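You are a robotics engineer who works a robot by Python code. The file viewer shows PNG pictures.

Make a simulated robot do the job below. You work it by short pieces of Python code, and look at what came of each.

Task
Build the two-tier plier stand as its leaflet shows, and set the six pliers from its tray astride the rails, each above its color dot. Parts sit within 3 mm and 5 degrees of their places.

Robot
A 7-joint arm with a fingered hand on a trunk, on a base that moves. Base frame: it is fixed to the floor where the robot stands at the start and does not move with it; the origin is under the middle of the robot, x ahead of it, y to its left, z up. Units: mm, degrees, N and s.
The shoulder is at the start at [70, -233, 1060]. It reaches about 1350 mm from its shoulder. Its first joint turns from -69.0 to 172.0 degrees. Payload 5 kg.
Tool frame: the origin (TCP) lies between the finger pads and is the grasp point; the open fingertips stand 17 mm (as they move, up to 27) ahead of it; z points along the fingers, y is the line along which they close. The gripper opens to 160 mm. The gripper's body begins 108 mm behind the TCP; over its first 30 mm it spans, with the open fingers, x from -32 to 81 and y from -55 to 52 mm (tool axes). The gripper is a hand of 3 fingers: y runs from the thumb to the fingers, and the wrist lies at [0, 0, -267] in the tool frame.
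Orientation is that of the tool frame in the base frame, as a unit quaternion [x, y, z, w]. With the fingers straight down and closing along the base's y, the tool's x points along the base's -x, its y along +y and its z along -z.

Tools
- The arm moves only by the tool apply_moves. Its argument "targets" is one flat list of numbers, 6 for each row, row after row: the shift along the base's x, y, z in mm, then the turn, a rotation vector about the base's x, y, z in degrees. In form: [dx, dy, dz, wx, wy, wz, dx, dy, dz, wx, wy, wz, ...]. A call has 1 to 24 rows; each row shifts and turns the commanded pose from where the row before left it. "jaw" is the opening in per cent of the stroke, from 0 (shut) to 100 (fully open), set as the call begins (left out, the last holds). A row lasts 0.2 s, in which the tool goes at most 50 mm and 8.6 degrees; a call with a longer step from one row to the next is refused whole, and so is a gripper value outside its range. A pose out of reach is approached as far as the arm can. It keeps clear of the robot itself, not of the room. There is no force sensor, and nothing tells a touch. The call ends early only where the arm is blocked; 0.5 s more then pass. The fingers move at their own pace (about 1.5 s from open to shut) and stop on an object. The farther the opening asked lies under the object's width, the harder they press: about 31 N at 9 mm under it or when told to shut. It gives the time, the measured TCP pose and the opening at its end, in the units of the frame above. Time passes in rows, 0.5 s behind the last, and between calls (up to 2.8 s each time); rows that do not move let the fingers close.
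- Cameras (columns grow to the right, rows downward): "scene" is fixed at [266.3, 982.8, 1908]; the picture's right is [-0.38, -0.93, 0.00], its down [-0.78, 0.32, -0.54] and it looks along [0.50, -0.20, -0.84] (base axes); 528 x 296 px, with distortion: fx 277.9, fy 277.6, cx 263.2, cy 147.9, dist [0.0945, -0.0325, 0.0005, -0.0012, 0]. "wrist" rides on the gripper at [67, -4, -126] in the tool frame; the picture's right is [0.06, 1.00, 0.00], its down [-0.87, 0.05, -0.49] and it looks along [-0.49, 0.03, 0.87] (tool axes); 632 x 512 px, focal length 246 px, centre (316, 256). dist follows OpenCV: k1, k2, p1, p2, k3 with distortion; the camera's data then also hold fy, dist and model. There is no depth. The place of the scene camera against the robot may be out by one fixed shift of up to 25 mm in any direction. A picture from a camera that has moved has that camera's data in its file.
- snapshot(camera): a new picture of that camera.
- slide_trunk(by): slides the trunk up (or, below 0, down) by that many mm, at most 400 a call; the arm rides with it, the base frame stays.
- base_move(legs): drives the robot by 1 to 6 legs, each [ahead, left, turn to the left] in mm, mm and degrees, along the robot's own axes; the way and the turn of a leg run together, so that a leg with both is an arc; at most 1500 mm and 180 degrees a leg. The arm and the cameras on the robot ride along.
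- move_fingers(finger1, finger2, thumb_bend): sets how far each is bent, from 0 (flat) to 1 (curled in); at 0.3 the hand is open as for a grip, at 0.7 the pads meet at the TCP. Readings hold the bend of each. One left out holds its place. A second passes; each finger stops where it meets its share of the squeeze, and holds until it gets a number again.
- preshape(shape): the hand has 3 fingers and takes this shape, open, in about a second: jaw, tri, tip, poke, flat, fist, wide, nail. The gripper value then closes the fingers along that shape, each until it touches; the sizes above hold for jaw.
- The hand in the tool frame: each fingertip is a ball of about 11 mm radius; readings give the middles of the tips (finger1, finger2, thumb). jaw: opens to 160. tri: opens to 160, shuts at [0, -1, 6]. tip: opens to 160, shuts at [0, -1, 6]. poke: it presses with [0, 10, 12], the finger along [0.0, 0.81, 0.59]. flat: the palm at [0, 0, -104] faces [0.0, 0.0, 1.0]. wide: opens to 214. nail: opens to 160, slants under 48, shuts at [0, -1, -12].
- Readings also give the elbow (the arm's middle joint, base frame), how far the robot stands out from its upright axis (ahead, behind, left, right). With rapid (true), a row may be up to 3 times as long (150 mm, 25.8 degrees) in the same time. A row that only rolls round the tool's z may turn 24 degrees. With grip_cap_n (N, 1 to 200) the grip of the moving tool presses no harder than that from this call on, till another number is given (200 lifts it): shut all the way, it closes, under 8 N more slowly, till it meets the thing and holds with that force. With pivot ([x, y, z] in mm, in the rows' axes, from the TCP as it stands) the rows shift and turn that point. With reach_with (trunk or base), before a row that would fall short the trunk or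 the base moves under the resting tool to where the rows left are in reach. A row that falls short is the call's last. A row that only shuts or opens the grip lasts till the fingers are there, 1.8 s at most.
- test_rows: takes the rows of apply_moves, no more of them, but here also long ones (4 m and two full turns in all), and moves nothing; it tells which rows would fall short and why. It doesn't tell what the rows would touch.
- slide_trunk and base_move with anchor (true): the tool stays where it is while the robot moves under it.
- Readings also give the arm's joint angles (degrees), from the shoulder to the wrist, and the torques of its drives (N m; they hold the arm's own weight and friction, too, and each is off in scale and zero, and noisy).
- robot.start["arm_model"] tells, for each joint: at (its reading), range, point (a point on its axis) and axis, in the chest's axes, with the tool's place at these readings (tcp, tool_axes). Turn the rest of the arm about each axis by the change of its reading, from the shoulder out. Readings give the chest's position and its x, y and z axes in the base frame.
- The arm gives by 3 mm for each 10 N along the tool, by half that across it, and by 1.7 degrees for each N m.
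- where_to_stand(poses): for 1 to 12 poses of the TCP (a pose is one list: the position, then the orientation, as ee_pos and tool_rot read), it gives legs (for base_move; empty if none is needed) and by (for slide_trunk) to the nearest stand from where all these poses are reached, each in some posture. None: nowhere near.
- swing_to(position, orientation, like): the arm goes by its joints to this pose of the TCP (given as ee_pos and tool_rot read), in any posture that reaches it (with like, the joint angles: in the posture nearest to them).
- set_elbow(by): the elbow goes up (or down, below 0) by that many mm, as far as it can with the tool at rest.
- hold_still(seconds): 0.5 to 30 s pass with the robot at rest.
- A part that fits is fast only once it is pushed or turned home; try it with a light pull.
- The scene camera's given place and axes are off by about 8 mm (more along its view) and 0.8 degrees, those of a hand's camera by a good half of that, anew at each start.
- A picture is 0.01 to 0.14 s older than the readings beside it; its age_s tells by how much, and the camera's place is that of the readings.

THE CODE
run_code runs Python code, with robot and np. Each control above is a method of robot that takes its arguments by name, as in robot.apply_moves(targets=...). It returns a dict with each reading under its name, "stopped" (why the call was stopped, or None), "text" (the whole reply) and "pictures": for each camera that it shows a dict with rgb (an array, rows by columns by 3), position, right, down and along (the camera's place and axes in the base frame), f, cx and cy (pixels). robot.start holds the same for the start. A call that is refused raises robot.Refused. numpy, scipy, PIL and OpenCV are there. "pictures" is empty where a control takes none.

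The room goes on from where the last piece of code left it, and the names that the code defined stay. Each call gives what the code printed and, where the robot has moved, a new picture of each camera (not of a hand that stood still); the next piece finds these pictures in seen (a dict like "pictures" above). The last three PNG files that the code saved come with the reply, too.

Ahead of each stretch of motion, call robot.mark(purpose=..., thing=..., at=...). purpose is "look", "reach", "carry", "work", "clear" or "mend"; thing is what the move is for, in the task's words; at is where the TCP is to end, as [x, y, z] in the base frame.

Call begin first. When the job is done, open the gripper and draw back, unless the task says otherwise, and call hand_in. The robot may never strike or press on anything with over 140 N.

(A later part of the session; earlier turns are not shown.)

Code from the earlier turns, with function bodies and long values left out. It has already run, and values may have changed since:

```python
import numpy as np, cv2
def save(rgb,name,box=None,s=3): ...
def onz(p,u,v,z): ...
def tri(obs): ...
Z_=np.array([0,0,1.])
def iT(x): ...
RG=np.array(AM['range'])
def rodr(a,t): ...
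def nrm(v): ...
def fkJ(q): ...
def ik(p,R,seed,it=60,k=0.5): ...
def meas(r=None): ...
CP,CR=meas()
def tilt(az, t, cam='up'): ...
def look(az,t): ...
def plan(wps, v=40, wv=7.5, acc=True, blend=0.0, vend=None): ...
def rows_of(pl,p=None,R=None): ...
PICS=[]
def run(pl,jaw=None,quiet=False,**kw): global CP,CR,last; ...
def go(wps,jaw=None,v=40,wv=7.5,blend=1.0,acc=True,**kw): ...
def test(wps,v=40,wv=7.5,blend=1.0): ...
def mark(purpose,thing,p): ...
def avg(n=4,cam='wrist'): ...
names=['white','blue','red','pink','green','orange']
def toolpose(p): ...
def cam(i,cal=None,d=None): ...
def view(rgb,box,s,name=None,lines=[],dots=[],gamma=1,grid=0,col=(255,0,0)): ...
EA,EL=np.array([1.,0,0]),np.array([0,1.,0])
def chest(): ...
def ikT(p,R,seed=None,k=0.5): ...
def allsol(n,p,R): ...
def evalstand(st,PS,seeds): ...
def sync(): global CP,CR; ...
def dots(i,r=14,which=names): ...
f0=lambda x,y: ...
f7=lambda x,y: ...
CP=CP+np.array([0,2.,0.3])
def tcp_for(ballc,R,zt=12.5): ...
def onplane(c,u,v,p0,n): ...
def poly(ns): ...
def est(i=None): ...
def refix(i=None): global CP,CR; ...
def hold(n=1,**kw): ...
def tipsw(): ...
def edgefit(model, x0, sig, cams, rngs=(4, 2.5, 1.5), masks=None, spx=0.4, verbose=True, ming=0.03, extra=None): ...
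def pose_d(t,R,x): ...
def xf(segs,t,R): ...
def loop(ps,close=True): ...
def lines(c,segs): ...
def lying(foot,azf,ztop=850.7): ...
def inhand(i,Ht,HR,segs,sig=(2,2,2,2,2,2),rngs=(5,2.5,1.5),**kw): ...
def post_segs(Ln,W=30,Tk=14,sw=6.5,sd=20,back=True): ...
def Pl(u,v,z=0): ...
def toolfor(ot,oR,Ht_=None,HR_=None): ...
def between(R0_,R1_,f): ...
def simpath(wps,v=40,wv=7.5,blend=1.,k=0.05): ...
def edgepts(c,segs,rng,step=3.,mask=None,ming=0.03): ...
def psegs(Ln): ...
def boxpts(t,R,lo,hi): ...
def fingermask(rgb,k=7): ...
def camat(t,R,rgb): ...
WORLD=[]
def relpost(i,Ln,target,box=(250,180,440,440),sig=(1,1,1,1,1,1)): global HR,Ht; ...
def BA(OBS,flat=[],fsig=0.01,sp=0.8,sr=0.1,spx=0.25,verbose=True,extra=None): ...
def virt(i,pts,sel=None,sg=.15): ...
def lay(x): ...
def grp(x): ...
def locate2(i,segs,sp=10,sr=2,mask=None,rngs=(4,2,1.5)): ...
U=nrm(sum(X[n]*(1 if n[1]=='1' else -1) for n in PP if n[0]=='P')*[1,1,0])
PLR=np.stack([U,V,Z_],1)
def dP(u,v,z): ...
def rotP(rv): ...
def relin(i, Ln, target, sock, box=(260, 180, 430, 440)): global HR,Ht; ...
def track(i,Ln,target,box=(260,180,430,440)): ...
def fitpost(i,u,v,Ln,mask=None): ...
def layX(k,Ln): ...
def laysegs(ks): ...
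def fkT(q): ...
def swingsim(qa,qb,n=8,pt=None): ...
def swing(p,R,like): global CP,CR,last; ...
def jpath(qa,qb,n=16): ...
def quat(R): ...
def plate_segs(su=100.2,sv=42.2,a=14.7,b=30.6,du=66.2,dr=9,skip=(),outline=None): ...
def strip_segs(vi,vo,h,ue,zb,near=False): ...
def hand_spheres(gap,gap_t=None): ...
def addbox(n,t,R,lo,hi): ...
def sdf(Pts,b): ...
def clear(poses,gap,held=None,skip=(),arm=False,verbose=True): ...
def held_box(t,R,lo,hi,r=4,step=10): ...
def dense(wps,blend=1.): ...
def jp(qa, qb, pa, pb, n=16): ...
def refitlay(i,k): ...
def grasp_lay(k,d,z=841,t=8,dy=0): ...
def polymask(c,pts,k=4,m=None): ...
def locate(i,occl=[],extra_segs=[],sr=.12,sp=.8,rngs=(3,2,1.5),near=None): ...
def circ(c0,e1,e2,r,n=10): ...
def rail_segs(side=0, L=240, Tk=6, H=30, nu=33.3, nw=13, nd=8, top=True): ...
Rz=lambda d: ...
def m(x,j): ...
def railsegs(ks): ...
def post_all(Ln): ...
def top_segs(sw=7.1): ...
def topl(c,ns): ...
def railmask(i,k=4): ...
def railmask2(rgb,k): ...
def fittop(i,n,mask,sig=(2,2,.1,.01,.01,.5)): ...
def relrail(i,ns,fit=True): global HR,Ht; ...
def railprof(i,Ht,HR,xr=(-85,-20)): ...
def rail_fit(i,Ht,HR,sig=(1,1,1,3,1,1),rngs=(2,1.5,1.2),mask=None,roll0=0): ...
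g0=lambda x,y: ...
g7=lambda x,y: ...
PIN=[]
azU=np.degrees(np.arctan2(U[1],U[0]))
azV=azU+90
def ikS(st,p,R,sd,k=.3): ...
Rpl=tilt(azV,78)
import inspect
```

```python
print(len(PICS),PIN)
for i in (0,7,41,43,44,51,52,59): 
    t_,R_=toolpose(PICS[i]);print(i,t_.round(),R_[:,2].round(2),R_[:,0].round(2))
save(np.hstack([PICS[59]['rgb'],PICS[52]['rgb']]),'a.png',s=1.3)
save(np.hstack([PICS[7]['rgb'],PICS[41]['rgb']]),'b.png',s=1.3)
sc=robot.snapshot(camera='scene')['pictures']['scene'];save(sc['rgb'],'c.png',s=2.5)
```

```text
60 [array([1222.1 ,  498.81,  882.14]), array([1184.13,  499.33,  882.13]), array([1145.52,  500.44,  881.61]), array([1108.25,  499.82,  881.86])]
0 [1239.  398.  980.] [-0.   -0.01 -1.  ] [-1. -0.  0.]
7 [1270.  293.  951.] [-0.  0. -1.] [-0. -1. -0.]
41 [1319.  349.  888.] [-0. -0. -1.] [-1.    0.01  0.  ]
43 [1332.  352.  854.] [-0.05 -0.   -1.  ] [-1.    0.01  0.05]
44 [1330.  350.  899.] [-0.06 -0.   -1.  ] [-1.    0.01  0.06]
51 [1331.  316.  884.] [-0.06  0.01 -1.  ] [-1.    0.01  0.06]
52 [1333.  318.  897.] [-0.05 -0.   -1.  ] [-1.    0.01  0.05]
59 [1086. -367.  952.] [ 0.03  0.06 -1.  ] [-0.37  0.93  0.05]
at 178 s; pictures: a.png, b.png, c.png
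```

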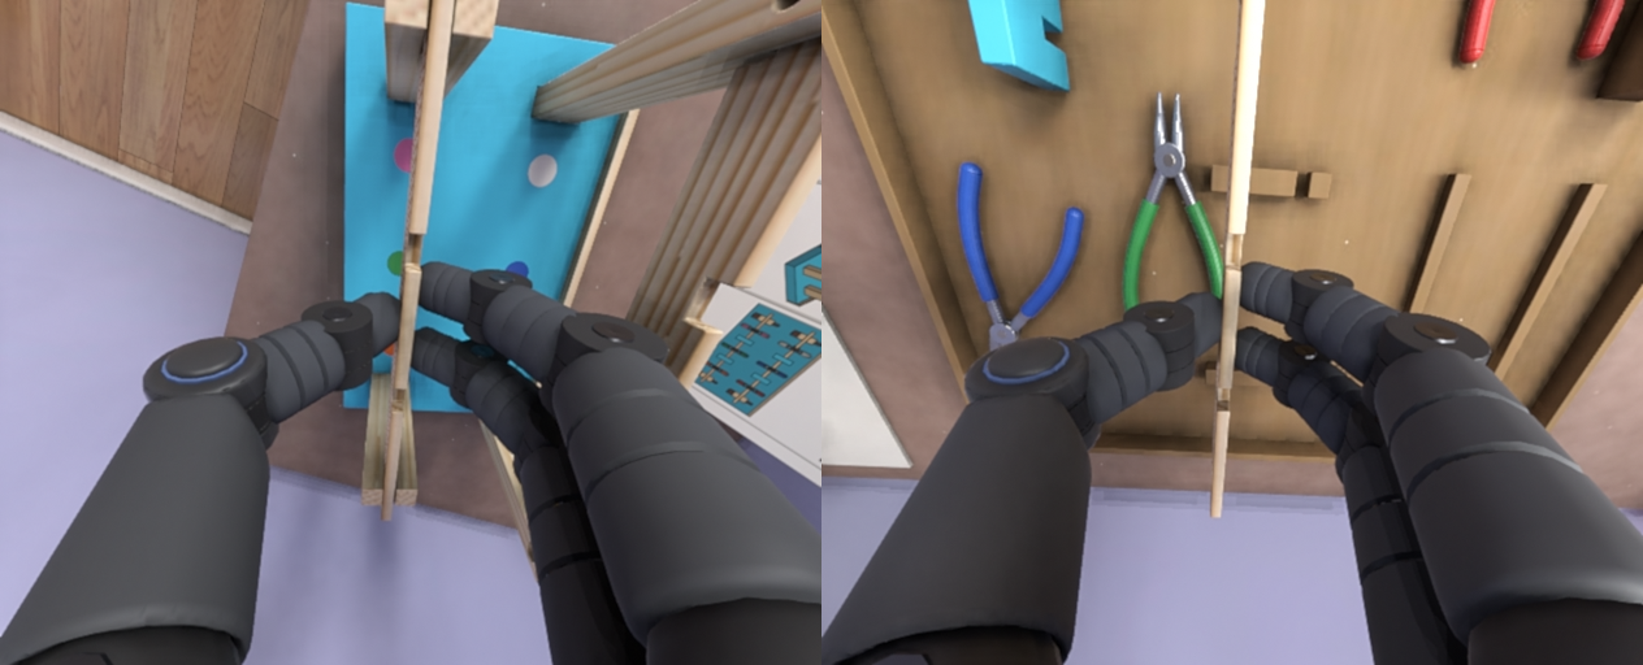

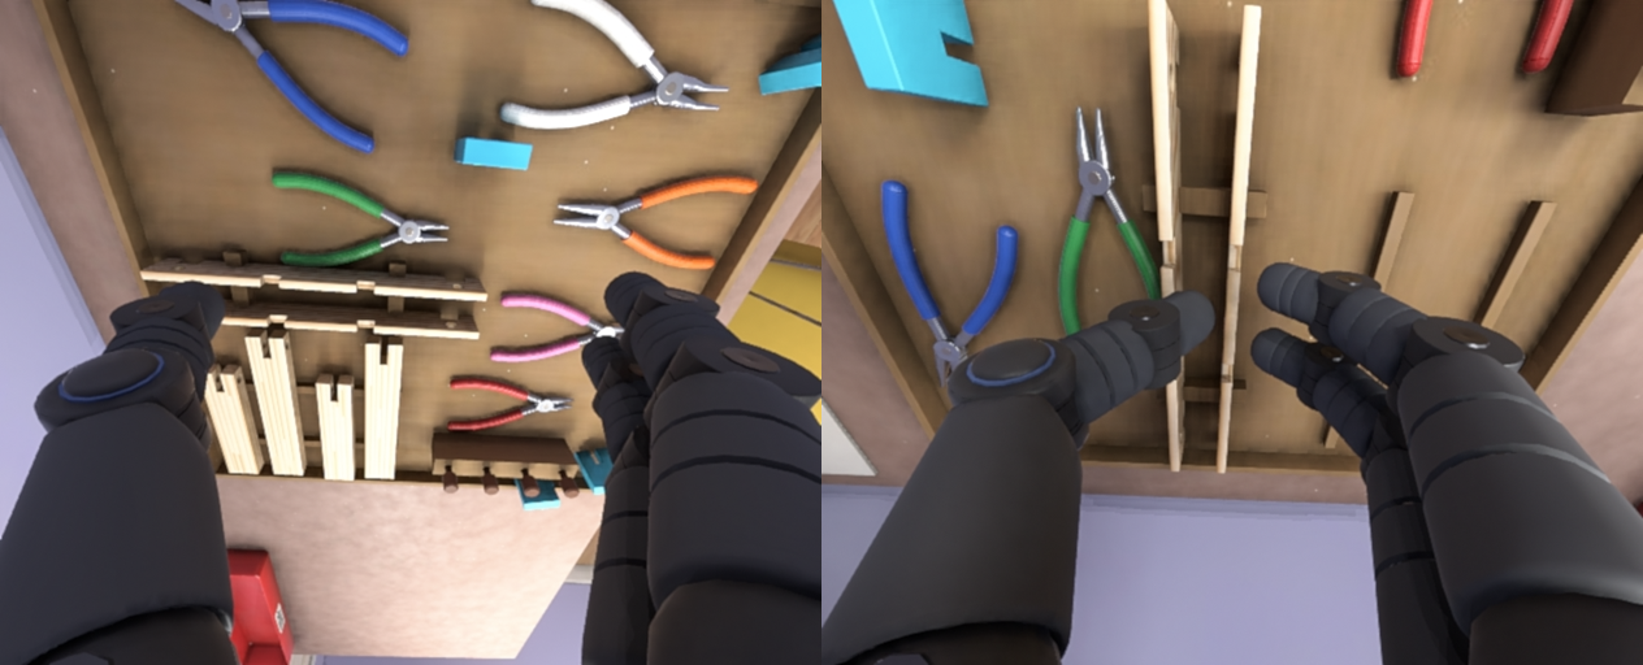

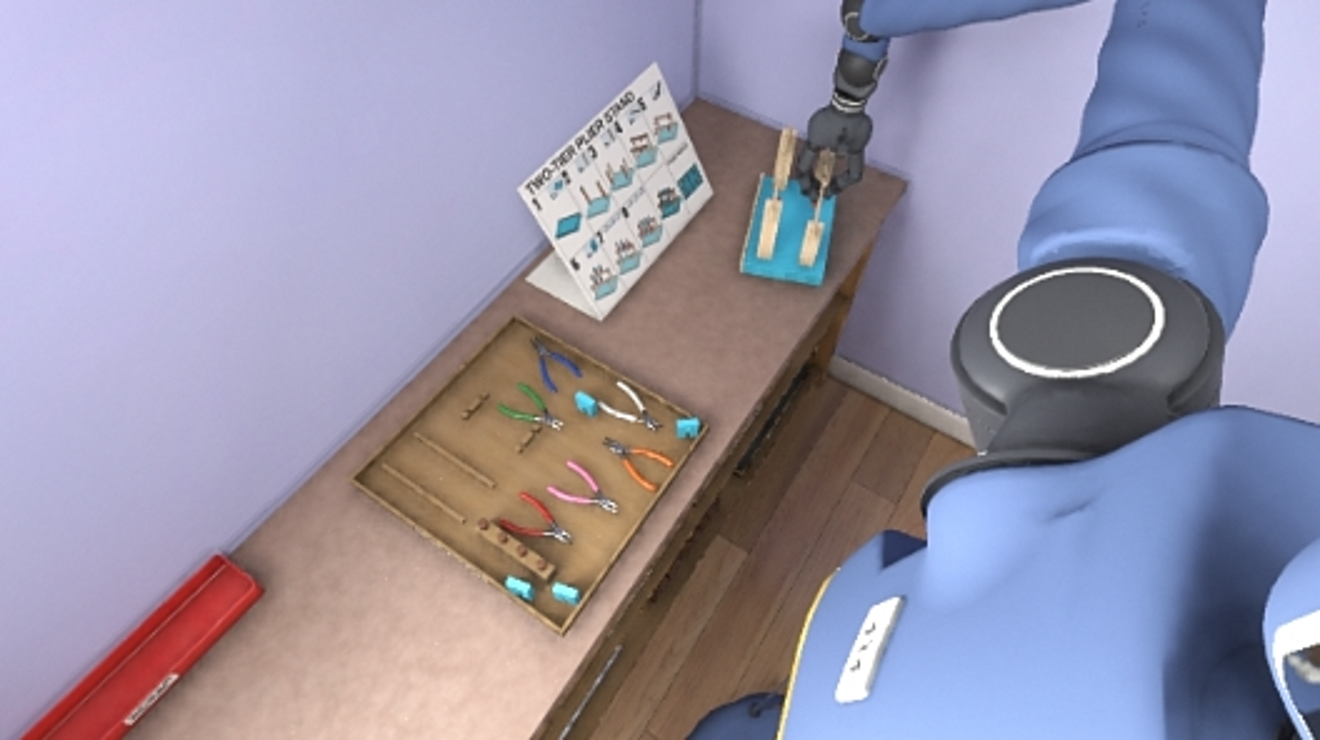

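```python
Uv,Vv=PLR[:,0],PLR[:,1]
HOLE={'bL':(-100,27,134),'bR':(100,27,134),'fL':(-100,-57,96),'fR':(100,-57,96)}
RP=look(0,12);RI=tilt(azV,78)
def pin_pick(k):
    g=PIN[k]-Z_*6.5
    return g-RP@np.array([0,4,5.5])
def pin_place(n,back):  # back: distance of head underside from the post's face
    g=Pl(*HOLE[n])-Vv*(back+9)
    return g-RI@np.array([0,4,5.5])
print(RG.T)
q0=np.array(last['joint angles'])
qp=ikT(pin_pick(0)+Z_*40,RP,[75,39,-112,119,-67,-37,90]);print(qp[0].round(),qp[1])
for n in HOLE:
  for back in(60,5):
    q,e,ps=ikT(pin_place(n,back),RI,[115,130,-130,70,-30,55,130]);print(n,back,pin_place(n,back).round(),q.round(),round(e,1),'elbow',ps[3].round(),ps[4].round(),ps[5].round())
print(fkT(q0)[2].round())
```

```text
[[ -66.  -23. -147.    2.  -84. -115. -172.]
 [ 170.  147.  147.  144.   84.  115.  172.]]
[ 170.  -13. -106.   94.   84.  -58.   82.] 74.70939981871693
bL 60 [1044. -274.  985.] [-66. 147. -12.  57.  83.  35. 138.] 759.0 elbow [ 856.   20. 1081.] [1280.  -16. 1105.] [1329.  -81. 1153.]
bL 5 [1096. -255.  985.] [-66. 132.  49.  73. -39.  17.  69.] 584.9 elbow [ 818.  113. 1017.] [1001. -229. 1192.] [1092. -212. 1210.]
bR 60 [1111. -462.  985.] [-66. 147.  92.   2. -73. -65.  22.] 263.5 elbow [ 808.  -13. 1088.] [ 857. -354.  839.] [ 939. -348.  886.]
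bR 5 [1163. -444.  985.] [-66. 147.  86.   3. -70. -62.  20.] 242.6 elbow [ 812.  -13. 1090.] [ 875. -360.  851.] [ 961. -350.  890.]
fL 60 [ 965. -302.  947.] [-66. 145.  43.  23.  84. 115. 172.] 421.9 elbow [ 836.   10. 1080.] [1048. -346.  980.] [1013. -433.  977.]
fL 5 [1017. -283.  947.] [-66. 147. -13.  42.  84.  51. 152.] 696.7 elbow [ 856.   21. 1080.] [1266.  -70. 1005.] [1315. -142. 1041.]
fR 60 [1032. -490.  947.] [-66. 147. -10.  37.  84.  40. 149.] 729.6 elbow [ 856.   19. 1081.] [1252. -105.  986.] [1296. -182. 1018.]
fR 5 [1084. -472.  947.] [-66. 147.  76.  10. -84. -22.  29.] 363.4 elbow [ 818.  -13. 1092.] [ 899. -386.  902.] [ 975. -342.  937.]
[[ 661.  411. 1520.]
 [ 681.  326. 1520.]
 [ 788.  378. 1639.]
 [1018.  531. 1921.]
 [ 780.  884. 1917.]
 [ 829.  929. 1850.]
 [ 829.  930. 1795.]]
at 178 s; pictures: none, as the robot has not moved
```

```python
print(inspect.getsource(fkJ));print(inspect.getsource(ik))
print(robot.start['arm_model'])
import dis
used=set()
for k_,v_ in list(globals().items()):
    if inspect.isfunction(v_) and v_.__globals__ is globals():
        def names(co):
            s=set(i.argval for i in dis.get_instructions(co) if i.opname=='LOAD_GLOBAL')
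            for c_ in co.co_consts:
                if inspect.iscode(c_): s|=names(c_)
            return s
        used|=names(v_.__code__)
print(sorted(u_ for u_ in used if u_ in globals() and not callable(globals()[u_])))
```

```text
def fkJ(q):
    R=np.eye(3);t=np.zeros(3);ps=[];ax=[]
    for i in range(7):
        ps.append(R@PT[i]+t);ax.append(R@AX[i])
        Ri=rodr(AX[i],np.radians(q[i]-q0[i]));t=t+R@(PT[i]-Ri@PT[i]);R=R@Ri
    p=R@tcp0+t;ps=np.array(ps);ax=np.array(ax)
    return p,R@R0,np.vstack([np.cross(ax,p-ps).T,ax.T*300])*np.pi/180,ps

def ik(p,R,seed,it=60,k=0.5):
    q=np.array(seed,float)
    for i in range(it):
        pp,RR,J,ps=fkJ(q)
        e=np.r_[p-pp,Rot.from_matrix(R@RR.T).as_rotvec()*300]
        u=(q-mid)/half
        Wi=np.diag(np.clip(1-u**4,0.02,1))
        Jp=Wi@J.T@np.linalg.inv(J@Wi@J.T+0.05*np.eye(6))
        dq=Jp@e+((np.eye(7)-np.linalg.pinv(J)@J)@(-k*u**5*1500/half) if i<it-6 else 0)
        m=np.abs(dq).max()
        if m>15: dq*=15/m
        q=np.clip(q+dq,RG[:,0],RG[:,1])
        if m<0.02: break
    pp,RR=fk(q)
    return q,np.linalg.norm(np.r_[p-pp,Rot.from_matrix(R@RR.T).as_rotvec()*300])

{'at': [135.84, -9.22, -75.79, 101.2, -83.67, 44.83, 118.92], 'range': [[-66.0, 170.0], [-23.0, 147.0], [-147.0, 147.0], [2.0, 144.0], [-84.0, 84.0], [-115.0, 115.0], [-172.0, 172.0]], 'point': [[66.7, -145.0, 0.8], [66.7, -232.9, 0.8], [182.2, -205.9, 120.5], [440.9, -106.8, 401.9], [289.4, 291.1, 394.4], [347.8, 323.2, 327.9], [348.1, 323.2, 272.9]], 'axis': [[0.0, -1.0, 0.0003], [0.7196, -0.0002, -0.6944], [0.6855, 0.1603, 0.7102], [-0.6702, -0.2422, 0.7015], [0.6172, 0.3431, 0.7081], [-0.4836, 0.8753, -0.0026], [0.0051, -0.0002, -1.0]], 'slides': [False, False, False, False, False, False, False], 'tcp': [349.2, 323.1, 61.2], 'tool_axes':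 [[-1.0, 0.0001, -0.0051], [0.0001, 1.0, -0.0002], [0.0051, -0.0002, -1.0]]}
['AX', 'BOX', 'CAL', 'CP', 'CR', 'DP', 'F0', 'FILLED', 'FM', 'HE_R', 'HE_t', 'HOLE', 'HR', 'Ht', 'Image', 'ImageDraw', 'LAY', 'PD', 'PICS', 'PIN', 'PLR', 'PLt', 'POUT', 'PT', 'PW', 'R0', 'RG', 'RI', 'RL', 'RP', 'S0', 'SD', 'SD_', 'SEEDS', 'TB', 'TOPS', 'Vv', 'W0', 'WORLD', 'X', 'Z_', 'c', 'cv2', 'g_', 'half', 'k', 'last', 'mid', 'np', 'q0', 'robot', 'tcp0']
at 178 s; pictures: none, as the robot has not moved
```

```python
q0=np.array(robot.start['arm_model']['at'])
qn=np.array(last['joint angles']);print(fkT(qn)[0],meas()[0])
qp=ikT(pin_pick(0)+Z_*40,RP,[75,39,-112,119,-67,-37,90]);print(qp[0].round(),qp[1])
QPL={}
for n in HOLE:
  for back in(60,5):
    q,e,ps=ikT(pin_place(n,back),RI,[115,130,-130,70,-30,55,130]);QPL[n,back]=q;print(n,back,pin_place(n,back).round(),q.round(),round(e,1),'elbow',ps[3].round(),ps[4].round(),ps[5].round())
print(fkT(qn)[2].round())
```

```text
[1083.01 -366.83  953.87] [1086.18 -366.87  951.  ]
[  83.   39. -116.  117.  -65.  -29.   88.] 3.345774503945779e-05
bL 60 [1044. -274.  985.] [ 121.  143. -131.   84.  -24.   45.  130.] 0.0 elbow [ 419. -106. 1271.] [ 733. -340. 1104.] [ 798. -361. 1040.]
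bL 5 [1096. -255.  985.] [ 125.  141. -133.   85.  -24.   41.  131.] 0.0 elbow [ 446. -112. 1256.] [ 780. -325. 1100.] [ 850. -343. 1040.]
bR 60 [1111. -462.  985.] [ 139.  122. -139.   41.  -45.   63.  113.] 0.0 elbow [ 636. -184. 1285.] [ 831. -527. 1124.] [ 866. -550. 1040.]
bR 5 [1163. -444.  985.] [ 144.  122. -140.   42.  -46.   58.  114.] 0.0 elbow [ 657. -179. 1272.] [ 875. -512. 1122.] [ 917. -531. 1040.]
fL 60 [ 965. -302.  947.] [ 121.  145. -130.   77.  -32.   52.  121.] 0.0 elbow [ 402.  -91. 1264.] [ 666. -368. 1077.] [ 719. -390. 1002.]
fL 5 [1017. -283.  947.] [ 124.  144. -132.   79.  -29.   48.  124.] 0.0 elbow [ 422.  -96. 1253.] [ 711. -351. 1072.] [ 771. -371. 1002.]
fR 60 [1032. -490.  947.] [ 137.  122. -147.   34.  -30.   75.  122.] 16.9 elbow [ 626. -184. 1287.] [ 764. -535. 1090.] [ 788. -579. 1010.]
fR 5 [1084. -472.  947.] [ 142.  122. -147.   35.  -38.   70.  116.] 9.1 elbow [ 648. -182. 1279.] [ 811. -527. 1090.] [ 839. -560. 1006.]
[[ 661.  411. 1520.]
 [ 681.  326. 1520.]
 [ 691.  158. 1534.]
 [ 742. -233. 1546.]
 [1074. -363. 1312.]
 [1074. -383. 1220.]
 [1076. -380. 1165.]]
at 178 s; pictures: none, as the robot has not moved
```

```python
import itertools,time
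t0=time.time();res=[]
for ar,lr,hd,hz in itertools.product((520,600),(450,350,250),(13,0,-13,-26),(1520,1400,1280)):
    st=(ar,lr,hd,hz);ms=[];qs=[]
    for n,back in(('fL',60),('fR',60),('bR',5),('bL',5)):
        q,mg,ps=ikS(st,pin_place(n,back),RI,[110,110,-125,80,-30,45,125],.3);ms.append(mg);qs.append(q)
    for k_ in(0,3):
        q,mg,ps=ikS(st,pin_pick(k_),RP,[85,15,-116,110,-65,-25,92],.3);ms.append(mg);qs.append(q)
    res.append((min(ms),st,np.round(ms),qs))
res.sort(key=lambda r:-r[0]);print(time.time()-t0)
for r in res[:12]: print(r[1],r[2],r[3][0].round(),r[3][1].round(),r[3][4].round())
```

```text
5.127678632736206
(520, 350, 0, 1280) [12. 20. 14. 16. 20. 20.] [ 105.  135. -126.  122.   -9.   24.  149.] [ 124.  127. -124.   96.  -29.   36.  144.] [ 106.    4. -116.  103.  -64.   -2.   98.]
(520, 450, 0, 1280) [12. 22. 13. 19. 20. 20.] [ 114.  135. -122.  110.  -22.   32.  146.] [ 128.  121. -125.   80.  -35.   45.  139.] [ 107.   14. -118.  111.  -64.   -5.   95.]
(520, 250, 0, 1280) [12. 17. 13. 11. 17. 15.] [  98.  131. -132.  132.    3.   14.  148.] [ 119.  130. -126.  109.  -21.   27.  148.] [ 105.   -6. -114.   94.  -65.    2.   99.]
(600, 450, -26, 1520) [11. 15. 14. 12. 13. 12.] [  46.   77. -106.   89.   39.   33.  161.] [ 30.  66. -65.  60.  12.  55. 157.] [  77.  -10. -113.   92.  -67.  -25.   76.]
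(520, 450, -26, 1520) [10. 18. 18. 11. 12. 13.] [  48.   72. -103.   86.   34.   31.  162.] [ 38.  60. -68.  55.   6.  54. 154.] [  75.  -11. -109.   81.  -66.  -22.   65.]
(520, 450, -26, 1400) [10. 11. 13.  9. 11. 11.] [  63.   81. -108.   98.   25.   28.  162.] [ 45.  70. -74.  68.   7.  48. 161.] [  90.  -12. -111.   90.  -66.  -12.   76.]
(600, 450, 0, 1400) [ 9. 14.  8. 11. 20. 17.] [ 112.  138. -133.  103.  -15.   40.  137.] [ 128.  126. -133.   74.  -33.   52.  130.] [  96.   12. -119.  115.  -64.  -18.  100.]
(600, 350, 0, 1280) [ 8. 14. 22. 16. 20. 19.] [  94.  139. -125.  123.   -2.   31.  148.] [ 119.  133. -118.   98.  -32.   40.  141.] [ 108.    2. -116.  113.  -64.   -4.  108.]
(600, 450, -26, 1400) [12.  7.  9. 11. 11. 10.] [  62.   87. -112.  101.   28.   31.  160.] [ 41.  76. -75.  72.  16.  49. 165.] [  92.  -12. -113.  101.  -66.  -15.   86.]
(600, 250, 0, 1280) [10. 11. 19.  7. 16. 12.] [  82.  133. -131.  134.   15.   21.  146.] [ 112.  136. -121.  112.  -21.   32.  147.] [ 107.   -7. -114.  103.  -65.   -0.  109.]
(600, 450, 0, 1280) [ 7. 21. 23. 15. 21. 11.] [ 107.  140. -119.  111.  -21.   38.  145.] [ 122.  126. -118.   82.  -39.   48.  135.] [ 108.   13. -118.  120.  -63.   -7.  105.]
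(520, 350, 13, 1400) [ 7.  7. 14. 11. 19. 19.] [  95.  140. -140.  112.   15.   32.  147.] [ 119.  140. -124.   87.  -26.   43.  135.] [  95.   18. -119.  106.  -65.  -14.   99.]
at 178 s; pictures: none, as the robot has not moved
```

```python
def selfmotion(st,p,R,sd,n=60,step=5):
    ar,lr,hd,hz=st;Rb=rodr(Z_,np.radians(hd));o=np.array([ar,lr,hz]);pl=(np.array(p)-o)@Rb;Rl=Rb.T@R
    q,e=ik(pl,Rl,sd,50,.3)
    if e>1.5: return []
    out=[q]
    for sg in(1,-1):
        qq=q.copy();dprev=None
        for i in range(n):
            J=fkJ(qq)[2];nv=np.linalg.svd(J)[2][-1]
            if dprev is None: nv=nv*sg*np.sign(nv[2])
            elif nv@dprev<0: nv=-nv
            dprev=nv;q2,e=ik(pl,Rl,qq+nv*step,4,0)
            if e>1.5 or np.minimum(q2-RG[:,0],RG[:,1]-q2).min()<3: break
            qq=q2;out.append(q2) if sg>0 else out.insert(0,q2)
    return out
mg=lambda q:np.minimum(q-RG[:,0],RG[:,1]-q).min()
def pin_pickR(k,R): return PIN[k]-Z_*6.5-R@np.array([0,4,5.5])
for st in[(560,380,-10,1450),(565,538,13.3,1524),(565,380,13.3,1524),(560,300,0,1350)]:
    print(st)
    A=selfmotion(st,pin_place('bL',60),RI,[-25,40,27,107,-40,13,129]);print(' place',[(q.round().astype(int).tolist()) for q in A[::8]])
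    for az in(0,90,180,270):
        R_=look(az,12);seen_=[]
        for sd in([85,15,-116,110,-65,-25,92],[10,10,-20,100,0,70,-90],[10,10,-20,100,0,70,90],[10,10,-20,100,0,-70,90],[10,10,-20,100,0,-70,-90],[30,10,-60,100,60,-60,0]):
            B=selfmotion(st,pin_pickR(1,R_),R_,sd)
            if not B or any(np.abs(B[len(B)//2]-s_).max()<12 for s_ in seen_): continue
            seen_+=B
            d=[(np.linalg.norm(a-b),a,b) for a in A if mg(a)>12 for b in B if mg(b)>12]
            if d:
                d=min(d,key=lambda x:x[0]);print('  az',az,round(d[0]),d[1].round(),d[2].round())
```

```text
(560, 380, -10, 1450)
 place [[-61, 74, 16, 110, 19, 21, 151], [-46, 56, 23, 110, -11, 22, 140], [-32, 39, 33, 109, -40, 18, 128], [-17, 24, 46, 107, -68, 8, 119]]
  az 0 192 [-15.  23.  48. 106. -72.   7. 118.] [  84.   -2. -111.  100.  -71.  -22.   92.]
  az 90 217 [-15.  23.  48. 106. -72.   7. 118.] [ 74.   8. -97.  97. -70. -14. -14.]
  az 180 290 [-15.  23.  48. 106. -72.   7. 118.] [  85.   -5. -111.   84.  -71.    9. -101.]
(565, 538, 13.3, 1524)
 place [[-62, 39, 44, 84, -13, 46, 136], [-50, 33, 56, 82, -44, 41, 118], [-35, 28, 71, 77, -71, 28, 103]]
  az 0 220 [-35.  28.  71.  77. -71.  28. 103.] [  71.   41. -105.  117.  -70.  -37.   86.]
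  az 90 224 [-35.  28.  71.  77. -71.  28. 103.] [ 52.  49. -78. 112. -70. -24. -24.]
  az 180 295 [-35.  28.  71.  77. -71.  28. 103.] [  74.   39. -104.  103.  -72.   -6. -103.]
(565, 380, 13.3, 1524)
 place [[-62, 30, 42, 103, -15, 32, 131], [-47, 19, 56, 102, -45, 27, 118], [-30, 12, 72, 99, -72, 16, 108]]
  az 0 218 [-39.  15.  64. 100. -59.  22. 113.] [  77.   22. -112.  108.  -70.  -31.   99.]
  az 90 223 [-33.  13.  70.  99. -69.  18. 109.] [ 58.  33. -84. 105. -72. -26. -14.]
  az 180 292 [-33.  13.  70.  99. -69.  18. 109.] [  75.   23. -105.   95.  -71.   -3.  -96.]
(560, 300, 0, 1350)
 place [[-61, 42, 45, 126, -17, 14, 143], [-41, 28, 52, 125, -46, 11, 137], [-21, 16, 64, 124, -75, 5, 133]]
  az 0 215 [-23.  17.  62. 124. -72.   6. 133.] [  96.   -1. -111.  105.  -71.  -11.  105.]
  az 90 235 [-23.  17.  62. 124. -72.   6. 133.] [ 83.  11. -96. 102. -72.  -8.  -0.]
  az 180 308 [-23.  17.  62. 124. -72.   6. 133.] [  94.   -0. -111.   90.  -69.   17.  -89.]
at 178 s; pictures: none, as the robot has not moved
```

```python
def tst(pl,p=None,R=None):
    r=robot.test_rows(targets=[float(x) for x in np.concatenate(rows_of(pl,p,R))]);return r
qn=np.array(last['joint angles']);pn=meas()[0]
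pk=pin_pick(0)+Z_*40;qpk=ikT(pk,RP,[75,39,-112,119,-67,-37,90])[0]
pa=[(CP+Z_*60,CR),(pk,RP)]
for n in('bL','fR'):
    pb=jp(qpk,QPL[n,60],pk,pin_place(n,60),8);pb[-1]=(pin_place(n,60),RI)
    print(np.array([p_ for p_,_ in pb]).round())
    r=tst(pa+pb+[(pin_place(n,5),RI)]);print({k_:v_ for k_,v_ in r.items() if k_!='pictures'})
```

```text
[[1286.  372.  943.]
 [1326.  252.  972.]
 [1341.  134. 1004.]
 [1331.   20. 1031.]
 [1295.  -85. 1048.]
 [1232. -175. 1049.]
 [1146. -242. 1028.]
 [1044. -274.  985.]]
{'stopped': None, 'text': 'every row is in reach\nfingertips at the last pose, as now bent (base frame): [[1058.0, 413.0, 1000.0], [1053.0, 408.0, 971.0], [1037.0, 422.0, 986.0]]', 'every row is in reach': '', 'fingertips at the last pose, as now bent (base frame)': [[1058.0, 413.0, 1000.0], [1053.0, 408.0, 971.0], [1037.0, 422.0, 986.0]]}
[[1329.  358.  940.]
 [1406.  209.  978.]
 [1446.   53. 1024.]
 [1443. -106. 1064.]
 [1392. -257. 1086.]
 [1298. -383. 1076.]
 [1172. -466. 1029.]
 [1032. -490.  947.]]
{'stopped': None, 'text': 'would fall short: row 10, 11 (row 10: joint 3 at its end (1 is at the shoulder); short by 112.0 mm and 12.0 degrees; another posture of the arm reaches the last pose; with reach_with the robot looks for a place from which the rows are in reach)\nfingertips at the last pose, as now bent (base frame): [[1171.0, 228.0, 962.0], [1166.0, 222.0, 933.0], [1150.0, 236.0, 948.0]]', 'would fall short': 'row 10, 11 (row 10: joint 3 at its end (1 is at the shoulder); short by 112.0 mm and 12.0 degrees; another posture of the arm reaches the last pose; with reach_with the robot looks for a place from which the rows are in reach)', 'fingertips at the last pose, as now bent (base frame)': [[1171.0, 228.0, 962.0], [1166.0, 222.0, 933.0], [1150.0, 236.0,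 948.0]]}
at 178 s; pictures: scene, wrist
```

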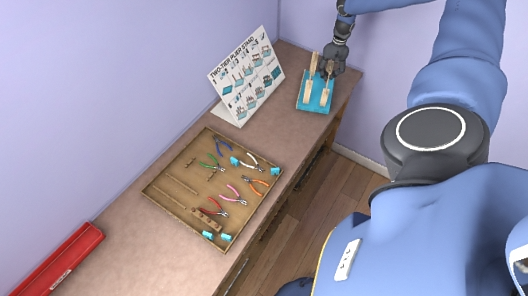

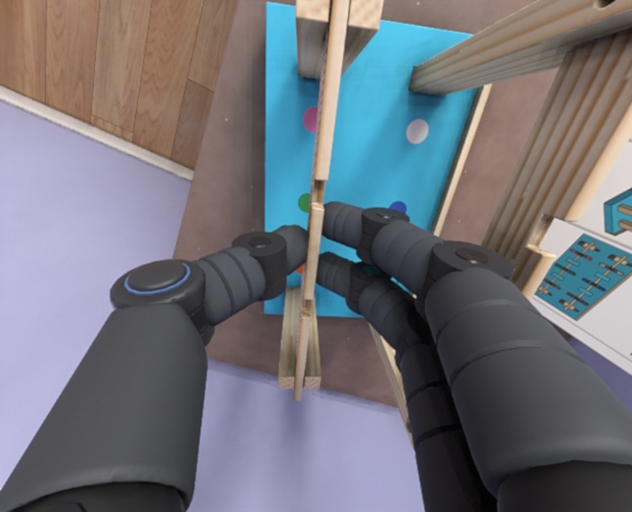

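```python
def RIr(roll): return rodr(Vv,np.radians(roll))@RI
def pin_placeR(n,back,R): return Pl(*HOLE[n])-Vv*(back+9)-R@np.array([0,4,5.5])
t0=time.time();res=[]
for ar,lr,hd,hz,roll in itertools.product((520,600),(500,400,300),(0,-10,-20,-30),(1520,1400),(0,-20,20)):
    st=(ar,lr,hd,hz);ms=[];qs=[];R_=RIr(roll)
    for n,back in(('fL',60),('fR',60),('bR',5),('bL',5)):
        q,mg_,ps=ikS(st,pin_placeR(n,back,R_),R_,[70,90,-100,85,0,40,140],.3);ms.append(mg_);qs.append(q)
    for k_ in(0,3):
        q,mg_,ps=ikS(st,pin_pick(k_),RP,[85,15,-116,110,-65,-25,92],.3);ms.append(mg_);qs.append(q)
    res.append((min(ms),st,roll,np.round(ms),qs))
res.sort(key=lambda r:-r[0]);print(time.time()-t0)
for r in res[:16]: print(r[1],r[2],r[3],r[4][0].round(),r[4][1].round(),r[4][4].round())
```

```text
11.94189977645874
(520, 500, -20, 1520) -20 [25. 24. 27. 29. 20. 19.] [ 34.  77. -92.  83.  41.  30. 147.] [ 31.  63. -67.  48.  23.  54. 148.] [  78.   -1. -112.   88.  -64.  -22.   68.]
(520, 500, -20, 1400) -20 [26. 19. 24. 28. 20. 20.] [ 46.  86. -96.  95.  33.  27. 146.] [ 40.  74. -76.  63.  24.  47. 153.] [  92.   -2. -113.   96.  -64.  -12.   78.]
(600, 500, -20, 1520) -20 [24. 19. 23. 29. 20. 18.] [ 30.  80. -94.  85.  49.  31. 148.] [ 23.  68. -64.  52.  31.  55. 153.] [  79.   -0. -115.   99.  -64.  -26.   77.]
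(520, 500, -10, 1520) -20 [17. 17. 16. 23. 21. 20.] [ 24.  82. -95.  82.  59.  25. 155.] [  6.  69. -46.  50.  33.  53. 155.] [  80.    9. -113.   94.  -63.  -23.   74.]
(520, 300, 0, 1400) -20 [20. 15. 18. 24. 19. 18.] [  35.   98. -116.  117.   64.   10.  136.] [  44.   97. -115.   94.   59.   19.  157.] [  93.   -1. -115.   94.  -65.  -10.   94.]
(600, 500, -30, 1520) -20 [31. 30. 32. 34. 14. 15.] [ 39.  73. -92.  85.  32.  35. 141.] [ 40.  60. -75.  51.  17.  56. 142.] [  77.   -9. -112.   93.  -66.  -26.   71.]
(600, 500, -30, 1520) 0 [14. 25. 24. 16. 14. 15.] [ 35.  73. -85.  83.  25.  40. 158.] [ 40.  58. -67.  47.  -3.  62. 147.] [  77.   -9. -112.   93.  -66.  -26.   71.]
(520, 500, 0, 1520) 20 [14. 23. 22. 15. 22. 20.] [-52.  54.  25.  82.  -7.  50. 158.] [-17.  65.   2.  42. -23.  70. 149.] [  81.   20. -114.  100.  -62.  -25.   78.]
(600, 500, -10, 1520) 20 [16. 24. 21. 13. 21. 18.] [-47.  60.  17.  84.  -7.  51. 156.] [ -6.  66. -12.  47. -23.  69. 148.] [  81.    9. -116.  104.  -63.  -27.   83.]
(600, 500, -20, 1400) -20 [25. 13. 21. 28. 20. 19.] [  44.   91. -101.   97.   40.   30.  147.] [ 36.  80. -80.  66.  36.  47. 159.] [  93.   -1. -115.  107.  -64.  -16.   87.]
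(520, 400, -20, 1520) -20 [33. 21. 26. 34. 13. 13.] [ 35.  77. -96.  95.  41.  21. 139.] [ 34.  70. -81.  67.  33.  39. 151.] [  76.  -10. -110.   81.  -67.  -22.   71.]
(520, 500, -30, 1520) 0 [16. 28. 28. 18. 12. 15.] [ 38.  68. -81.  80.  18.  38. 156.] [ 46.  51. -69.  39.  -8.  62. 144.] [  75.  -11. -109.   82.  -66.  -22.   61.]
(520, 500, -30, 1520) -20 [32. 32. 34. 34. 12. 15.] [ 42.  68. -89.  81.  26.  33. 140.] [ 45.  53. -76.  44.  11.  56. 140.] [  75.  -11. -109.   82.  -66.  -22.   61.]
(520, 400, -20, 1520) 0 [13. 12. 14. 15. 13. 13.] [ 34.  78. -93.  94.  37.  26. 159.] [ 24.  68. -62.  66.  17.  47. 160.] [  76.  -10. -110.   81.  -67.  -22.   71.]
(600, 500, -30, 1400) -20 [31. 27. 30. 32. 13. 12.] [ 49.  82. -94.  96.  24.  32. 141.] [ 48.  70. -80.  65.  14.  50. 145.] [  91.  -10. -113.  102.  -65.  -15.   81.]
(600, 500, -30, 1400) 0 [12. 19. 19. 13. 13. 12.] [ 48.  82. -90.  94.  20.  37. 160.] [ 44.  68. -68.  62.  -3.  56. 153.] [  91.  -10. -113.  102.  -65.  -15.   81.]
at 178 s; pictures: none, as the robot has not moved
```

```python
oc,Rc_=chest();print(oc,np.degrees(np.arctan2(Rc_[1,0],Rc_[0,0])))
ob=iT([*last['robot x, y, heading'][:2],0]);print(ob)
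def eqv(pl,dh):
    Rr=rodr(Z_,np.radians(-dh));return [(ob+Rr@(p_-ob),Rr@R_) for p_,R_ in pl]
for dh in(-33,-38,-43):
  st=(oc[0],oc[1],13.2+dh,oc[2])
  for roll in(0,-15):
    R_=RIr(roll);o_=[]
    for n in HOLE:
        pk=pin_pick(1)+Z_*70;qa=ikS(st,pk,RP,[85,15,-116,110,-65,-25,92])[0]
        pe=pin_placeR(n,70,R_);qb,m_,_=ikS(st,pe,R_,[40,70,-85,70,20,40,145])
        a_=ikS(st,pk,RP,qa);
        pb=eqv(jp(qa,qb,*[x_[0] for x_ in eqv([(pk,RP),(pe,R_)],dh)],8),0);pb[-1]=eqv([(pe,R_)],dh)[0]
        r=tst([(CP+Z_*60,CR)]+eqv([(pk,RP)],dh)+pb+eqv([(pin_placeR(n,-5,R_),R_)],dh))
        o_.append((n,round(m_),r['text'].split('\n')[0][:70]))
    print(dh,roll,o_)
print(np.array([p_ for p_,_ in eqv(pb,-dh)]).round())
for roll in(0,-15):
  for n in HOLE:
    R_=RIr(roll);print(roll,n,end=' ');clear([(pin_placeR(n,b_,R_),R_) for b_ in range(80,0,-4)],3)
```

```text
[ 563.44  537.28 1520.5 ] 13.164080632681955
[561.99 545.21   0.  ]
-33 0 [('bL', 11, 'every row is in reach'), ('bR', 28, 'every row is in reach'), ('fL', 9, 'every row is in reach'), ('fR', 29, 'every row is in reach')]
-33 -15 [('bL', 24, 'every row is in reach'), ('bR', 30, 'every row is in reach'), ('fL', 20, 'every row is in reach'), ('fR', 31, 'every row is in reach')]
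-38 0 [('bL', 17, 'every row is in reach'), ('bR', 31, 'every row is in reach'), ('fL', 16, 'every row is in reach'), ('fR', 32, 'every row is in reach')]
-38 -15 [('bL', 28, 'every row is in reach'), ('bR', 35, 'every row is in reach'), ('fL', 26, 'every row is in reach'), ('fR', 35, 'every row is in reach')]
-43 0 [('bL', 22, 'every row is in reach'), ('bR', 34, 'every row is in reach'), ('fL', 21, 'every row is in reach'), ('fR', 28, 'every row is in reach')]
-43 -15 [('bL', 32, 'every row is in reach'), ('bR', 38, 'every row is in reach'), ('fL', 31, 'every row is in reach'), ('fR', 35, 'every row is in reach')]
[[1231.  487.  940.]
 [1292.  441.  937.]
 [1349.  349.  935.]
 [1381.  209.  927.]
 [1371.   34.  917.]
 [1306. -156.  910.]
 [1186. -339.  916.]
 [1023. -494.  946.]]
0 bL clear 20 {'bL': (-0.4, 19, [15.0, 12.0, 6.0]), 'fL': (2.3, 2, [-15.0, 12.0, 6.0]), 'rB': (10.9, 19, [15.0, 12.0, 6.0]), 'rF': (2.2, 5, [-15.0, 12.0, 6.0])}
0 bR clear 20 {'rightwall': (38.5, 0, [0.0, 0.0, -267.0]), 'bR': (-0.4, 19, [15.0, 12.0, 6.0]), 'fR': (2.3, 2, [-15.0, 12.0, 6.0]), 'rB': (10.9, 19, [15.0, 12.0, 6.0]), 'rF': (2.2, 5, [-15.0, 12.0, 6.0])}
0 fL clear 20 {'fL': (-0.4, 19, [15.0, 12.0, 6.0]), 'rF': (10.9, 19, [15.0, 12.0, 6.0])}
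0 fR clear 20 {'rightwall': (10.3, 0, [0.0, 0.0, -267.0]), 'fR': (-0.4, 19, [15.0, 12.0, 6.0]), 'rF': (10.9, 19, [15.0, 12.0, 6.0])}
-15 bL clear 20 {'bL': (0.3, 19, [15.0, 12.0, 6.0]), 'fL': (5.7, 2, [-15.0, 12.0, 6.0]), 'rB': (11.3, 19, [15.0, 12.0, 6.0]), 'rF': (4.9, 5, [-15.0, 12.0, 6.0])}
-15 bR clear 20 {'bR': (0.3, 19, [15.0, 12.0, 6.0]), 'fR': (5.7, 2, [-15.0, 12.0, 6.0]), 'rB': (11.3, 19, [15.0, 12.0, 6.0]), 'rF': (4.9, 5, [-15.0, 12.0, 6.0])}
-15 fL clear 20 {'fL': (0.3, 19, [15.0, 12.0, 6.0]), 'rF': (11.3, 19, [15.0, 12.0, 6.0])}
-15 fR clear 20 {'rightwall': (24.0, 0, [0.0, 0.0, -267.0]), 'fR': (0.3, 19, [15.0, 12.0, 6.0]), 'rF': (11.3, 19, [15.0, 12.0, 6.0])}
at 178 s; pictures: scene, wrist
```

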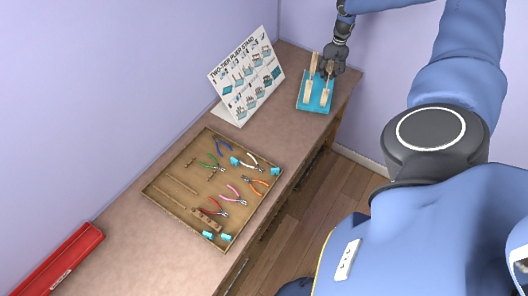

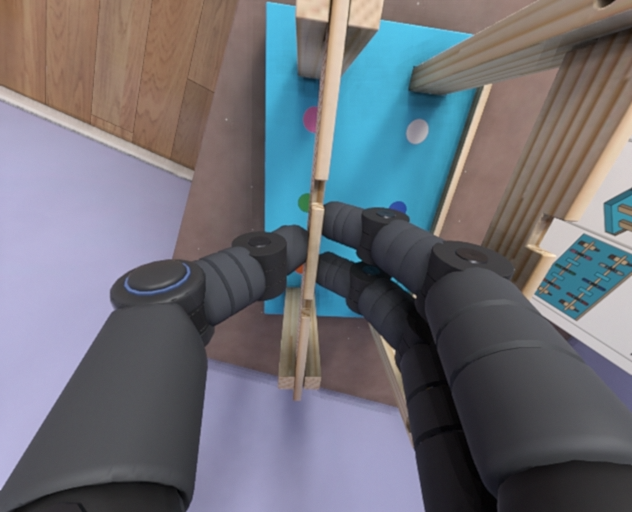

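```python
pk=pin_pick(0)
wps=[(CP+Z_*50,CR),(np.array([1065,-230,1035.]),between(CR,RP,.12)),(np.array([1170,400,975.]),RP),(pk+np.array([-8,0,40]),RP)]
clear(dense(wps),21,skip=('rF',));test(wps,45)
mark('clear','the front rail',CP+Z_*50)
run([(CP+Z_*2.5,CR)]*2,jaw=13);sync()
pl=plan([(CP+Z_*50,CR)]+wps[1:],45,7.5,True,.8)
mark('reach','a pin',pk)
run(pl,jaw=12)
p_=avg();save(p_['rgb'],'a.png',s=2)
```

```text
clear 94 {'bL': (24.2, 14, [-15.0, 22.0, 6.0]), 'rB': (14.2, 0, [-15.0, 53.0, -47.0])}
23 every row is in reach
fingertips at the last pose, as now bent (base frame): [[701.0, 1093.0, 914.0], [726.0, 1109.0, 921.0], [725.0, 1083.0, 919.0]]
t 179.1 pos [1087.6  -368.33  950.7 ] err [-0.61 -2.49  0.9 ] rot err [ 0.05  0.07 -0.34] gap 10.5 q [61.6, 101.3, -99.4, 77.7, -52.6, 16.3, 61.6] stopped None
t 184.3 pos [1209.61  496.92  921.5 ] err [-3.35  2.11  0.48] rot err [-0.25  0.05  0.13] gap 20.7 q [78.7, 41.3, -108.5, 118.7, -70.8, -32.0, 88.5] stopped None
pic 60
at 184 s; pictures: scene, wrist, a.png
```

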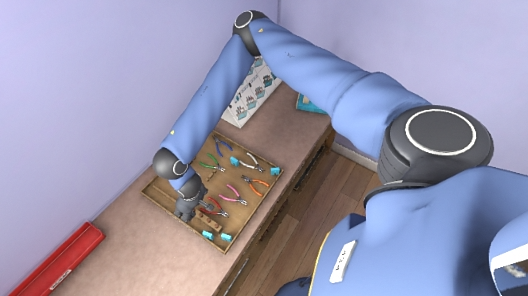

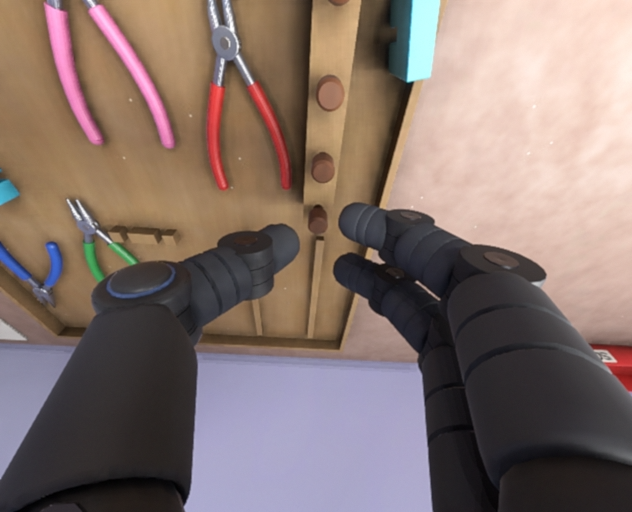

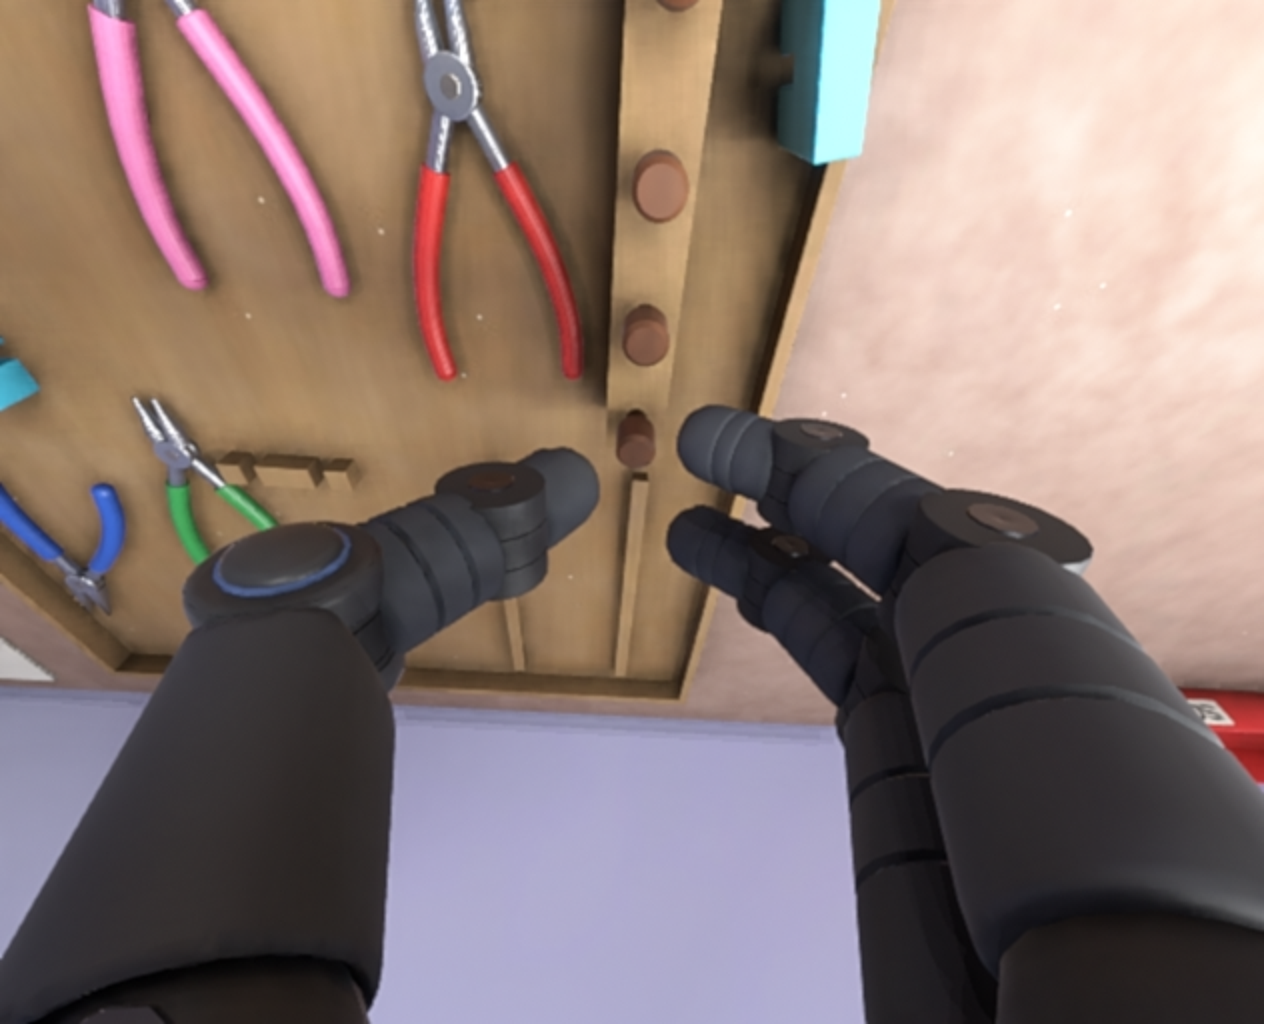

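```python
def cyl_segs(c,a,b,r,cap=(True,True),n=12):
    # silhouette of a cylinder from a to b seen by camera c
    a=np.array(a,float);b=np.array(b,float);d=nrm(b-a);w=c['position']-a;w=w-d*(w@d);D=np.linalg.norm(w);w/=D;s_=np.cross(d,w)
    ca=r/D;sa=np.sqrt(1-ca*ca);out=[(a+r*(w*ca+sg*s_*sa),b+r*(w*ca+sg*s_*sa)) for sg in(1,-1)]
    th=np.arccos(ca)
    for e,on,sgn in((a,cap[0],-1),(b,cap[1],1)):
        if not on: continue
        facing=(c['position']-e)@d*sgn>0
        an=np.linspace(-np.pi,np.pi,n+1) if facing else np.linspace(-th,th,n//2+1)
        k_=1/np.cos((an[1]-an[0])/2)**.67
        out+=loop([e+r*k_*(w*np.cos(t)+s_*np.sin(t)) for t in an],False)
    return out
c6=cam(60)
for k_ in range(4): print(onz(c6,*[(318,224),(323.5,171),(329.5,95),(339,-5)][k_],882).round(1),PIN[k_])
L_=[];
for k_ in range(4): L_+=lines(c6,cyl_segs(c6,PIN[k_],PIN[k_]-Z_*15.5,6.25))
view(c6['rgb'],(270,0,400,260),4,'a.png',lines=L_,gamma=.7,grid=20)
view(c6['rgb'],(290,140,360,250),9,'b.png',gamma=.6,grid=10)
print(last['fingertips'])
```

```text
[1220.7  497.6  882. ] [1222.1   498.81  882.14]
[1183.5  498.2  882. ] [1184.13  499.33  882.13]
[1145.9  497.9  882. ] [1145.52  500.44  881.61]
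[1112.7  498.2  882. ] [1108.25  499.82  881.86]
[[15.1, 19.9, 5.8], [-15.8, 19.9, 6.7], [-0.2, -22.3, 4.6]]
at 184 s; pictures: a.png, b.png
```

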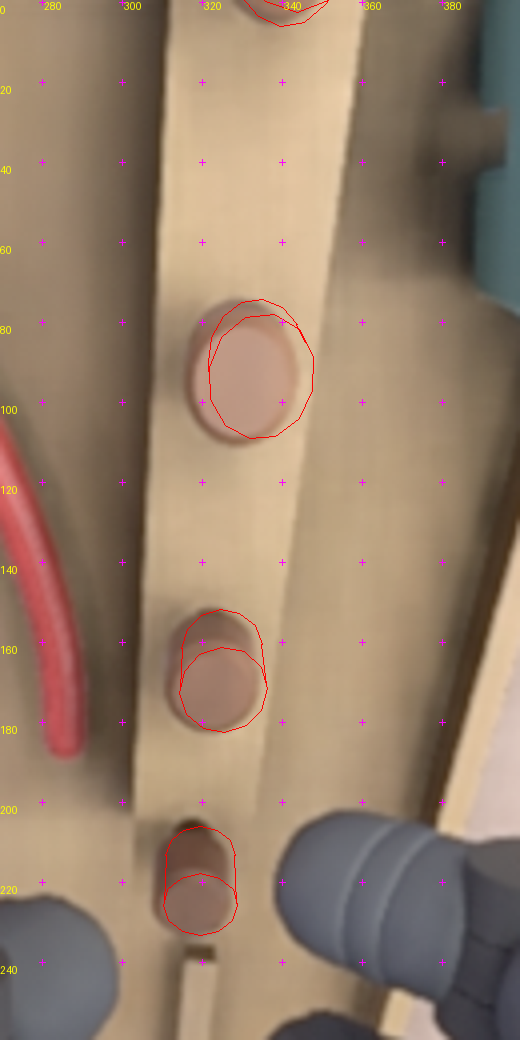

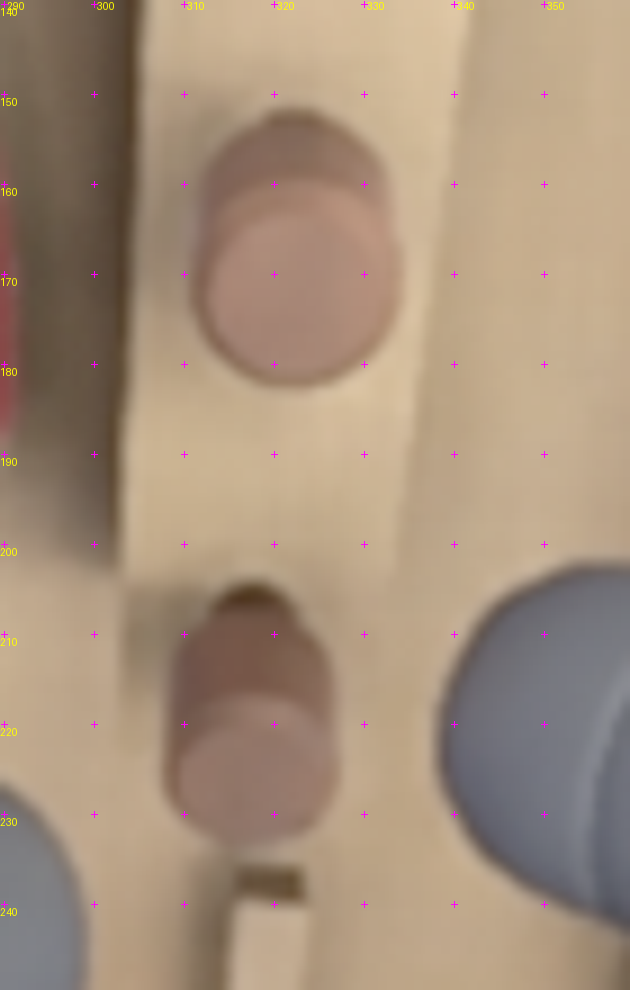

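```python
for k_ in range(3):
    x=edgefit(lambda x,j:cyl_segs(c6,[x[0],x[1],880.5],[x[0],x[1],866.5],x[2],cap=(False,True))+[s_ for s_ in cyl_segs(c6,[x[0],x[1],880.5],[x[0],x[1],866.5],x[2],cap=(True,False))[2:] if s_[0][0]>x[0] and s_[1][0]>x[0]],[PIN[k_][0],497.8,6.4],[2,2,.5],[c6],(2.5,1.5),ming=.02)
    PIN[k_]=np.array([x[0],x[1],882.])
PIN[3]=np.array([1108.3,497.8,882])
def pin_pick(k): return PIN[k]-Z_*7.5-RP@np.array([0,3,5.8])
pk=pin_pick(0);e_=meas()[0]-CP;print(pk,e_)
go([(pk-e_*.5+Z_*14,RP),(pk-e_*.5,RP)],v=20,blend=.5)
p_=avg();i_=len(PICS)-1;c_=cam(i_)
view(c_['rgb'],(260,170,400,310),6,'a.png',lines=lines(c_,cyl_segs(c_,PIN[0],PIN[0]-Z_*15.5,6.4)),gamma=.7)
t_,R_=meas();print((PIN[0]-Z_*7.5-t_)@R_)
```

```text
fit [1223.42  497.26    6.91] sd [0.21 0.09 0.08] n 13 med 0.06
fit [1184.72  497.65    6.99] sd [0.1  0.09 0.07] n 15 med 0.15
fit [1145.69  498.73    6.46] sd [0.08 0.1  0.06] n 16 med 0.32
[1222.22  494.26  880.17] [-3.35  2.11  0.48]
t 185.5 pos [1220.99  495.63  880.4 ] err [-2.9   2.42  0.46] rot err [-0.25  0.05  0.13] gap 20.7 q [75.3, 40.9, -109.4, 114.2, -66.2, -33.9, 83.1] stopped None
pic 61
[-1.16  1.65  6.27]
at 185 s; pictures: scene, wrist, a.png
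```

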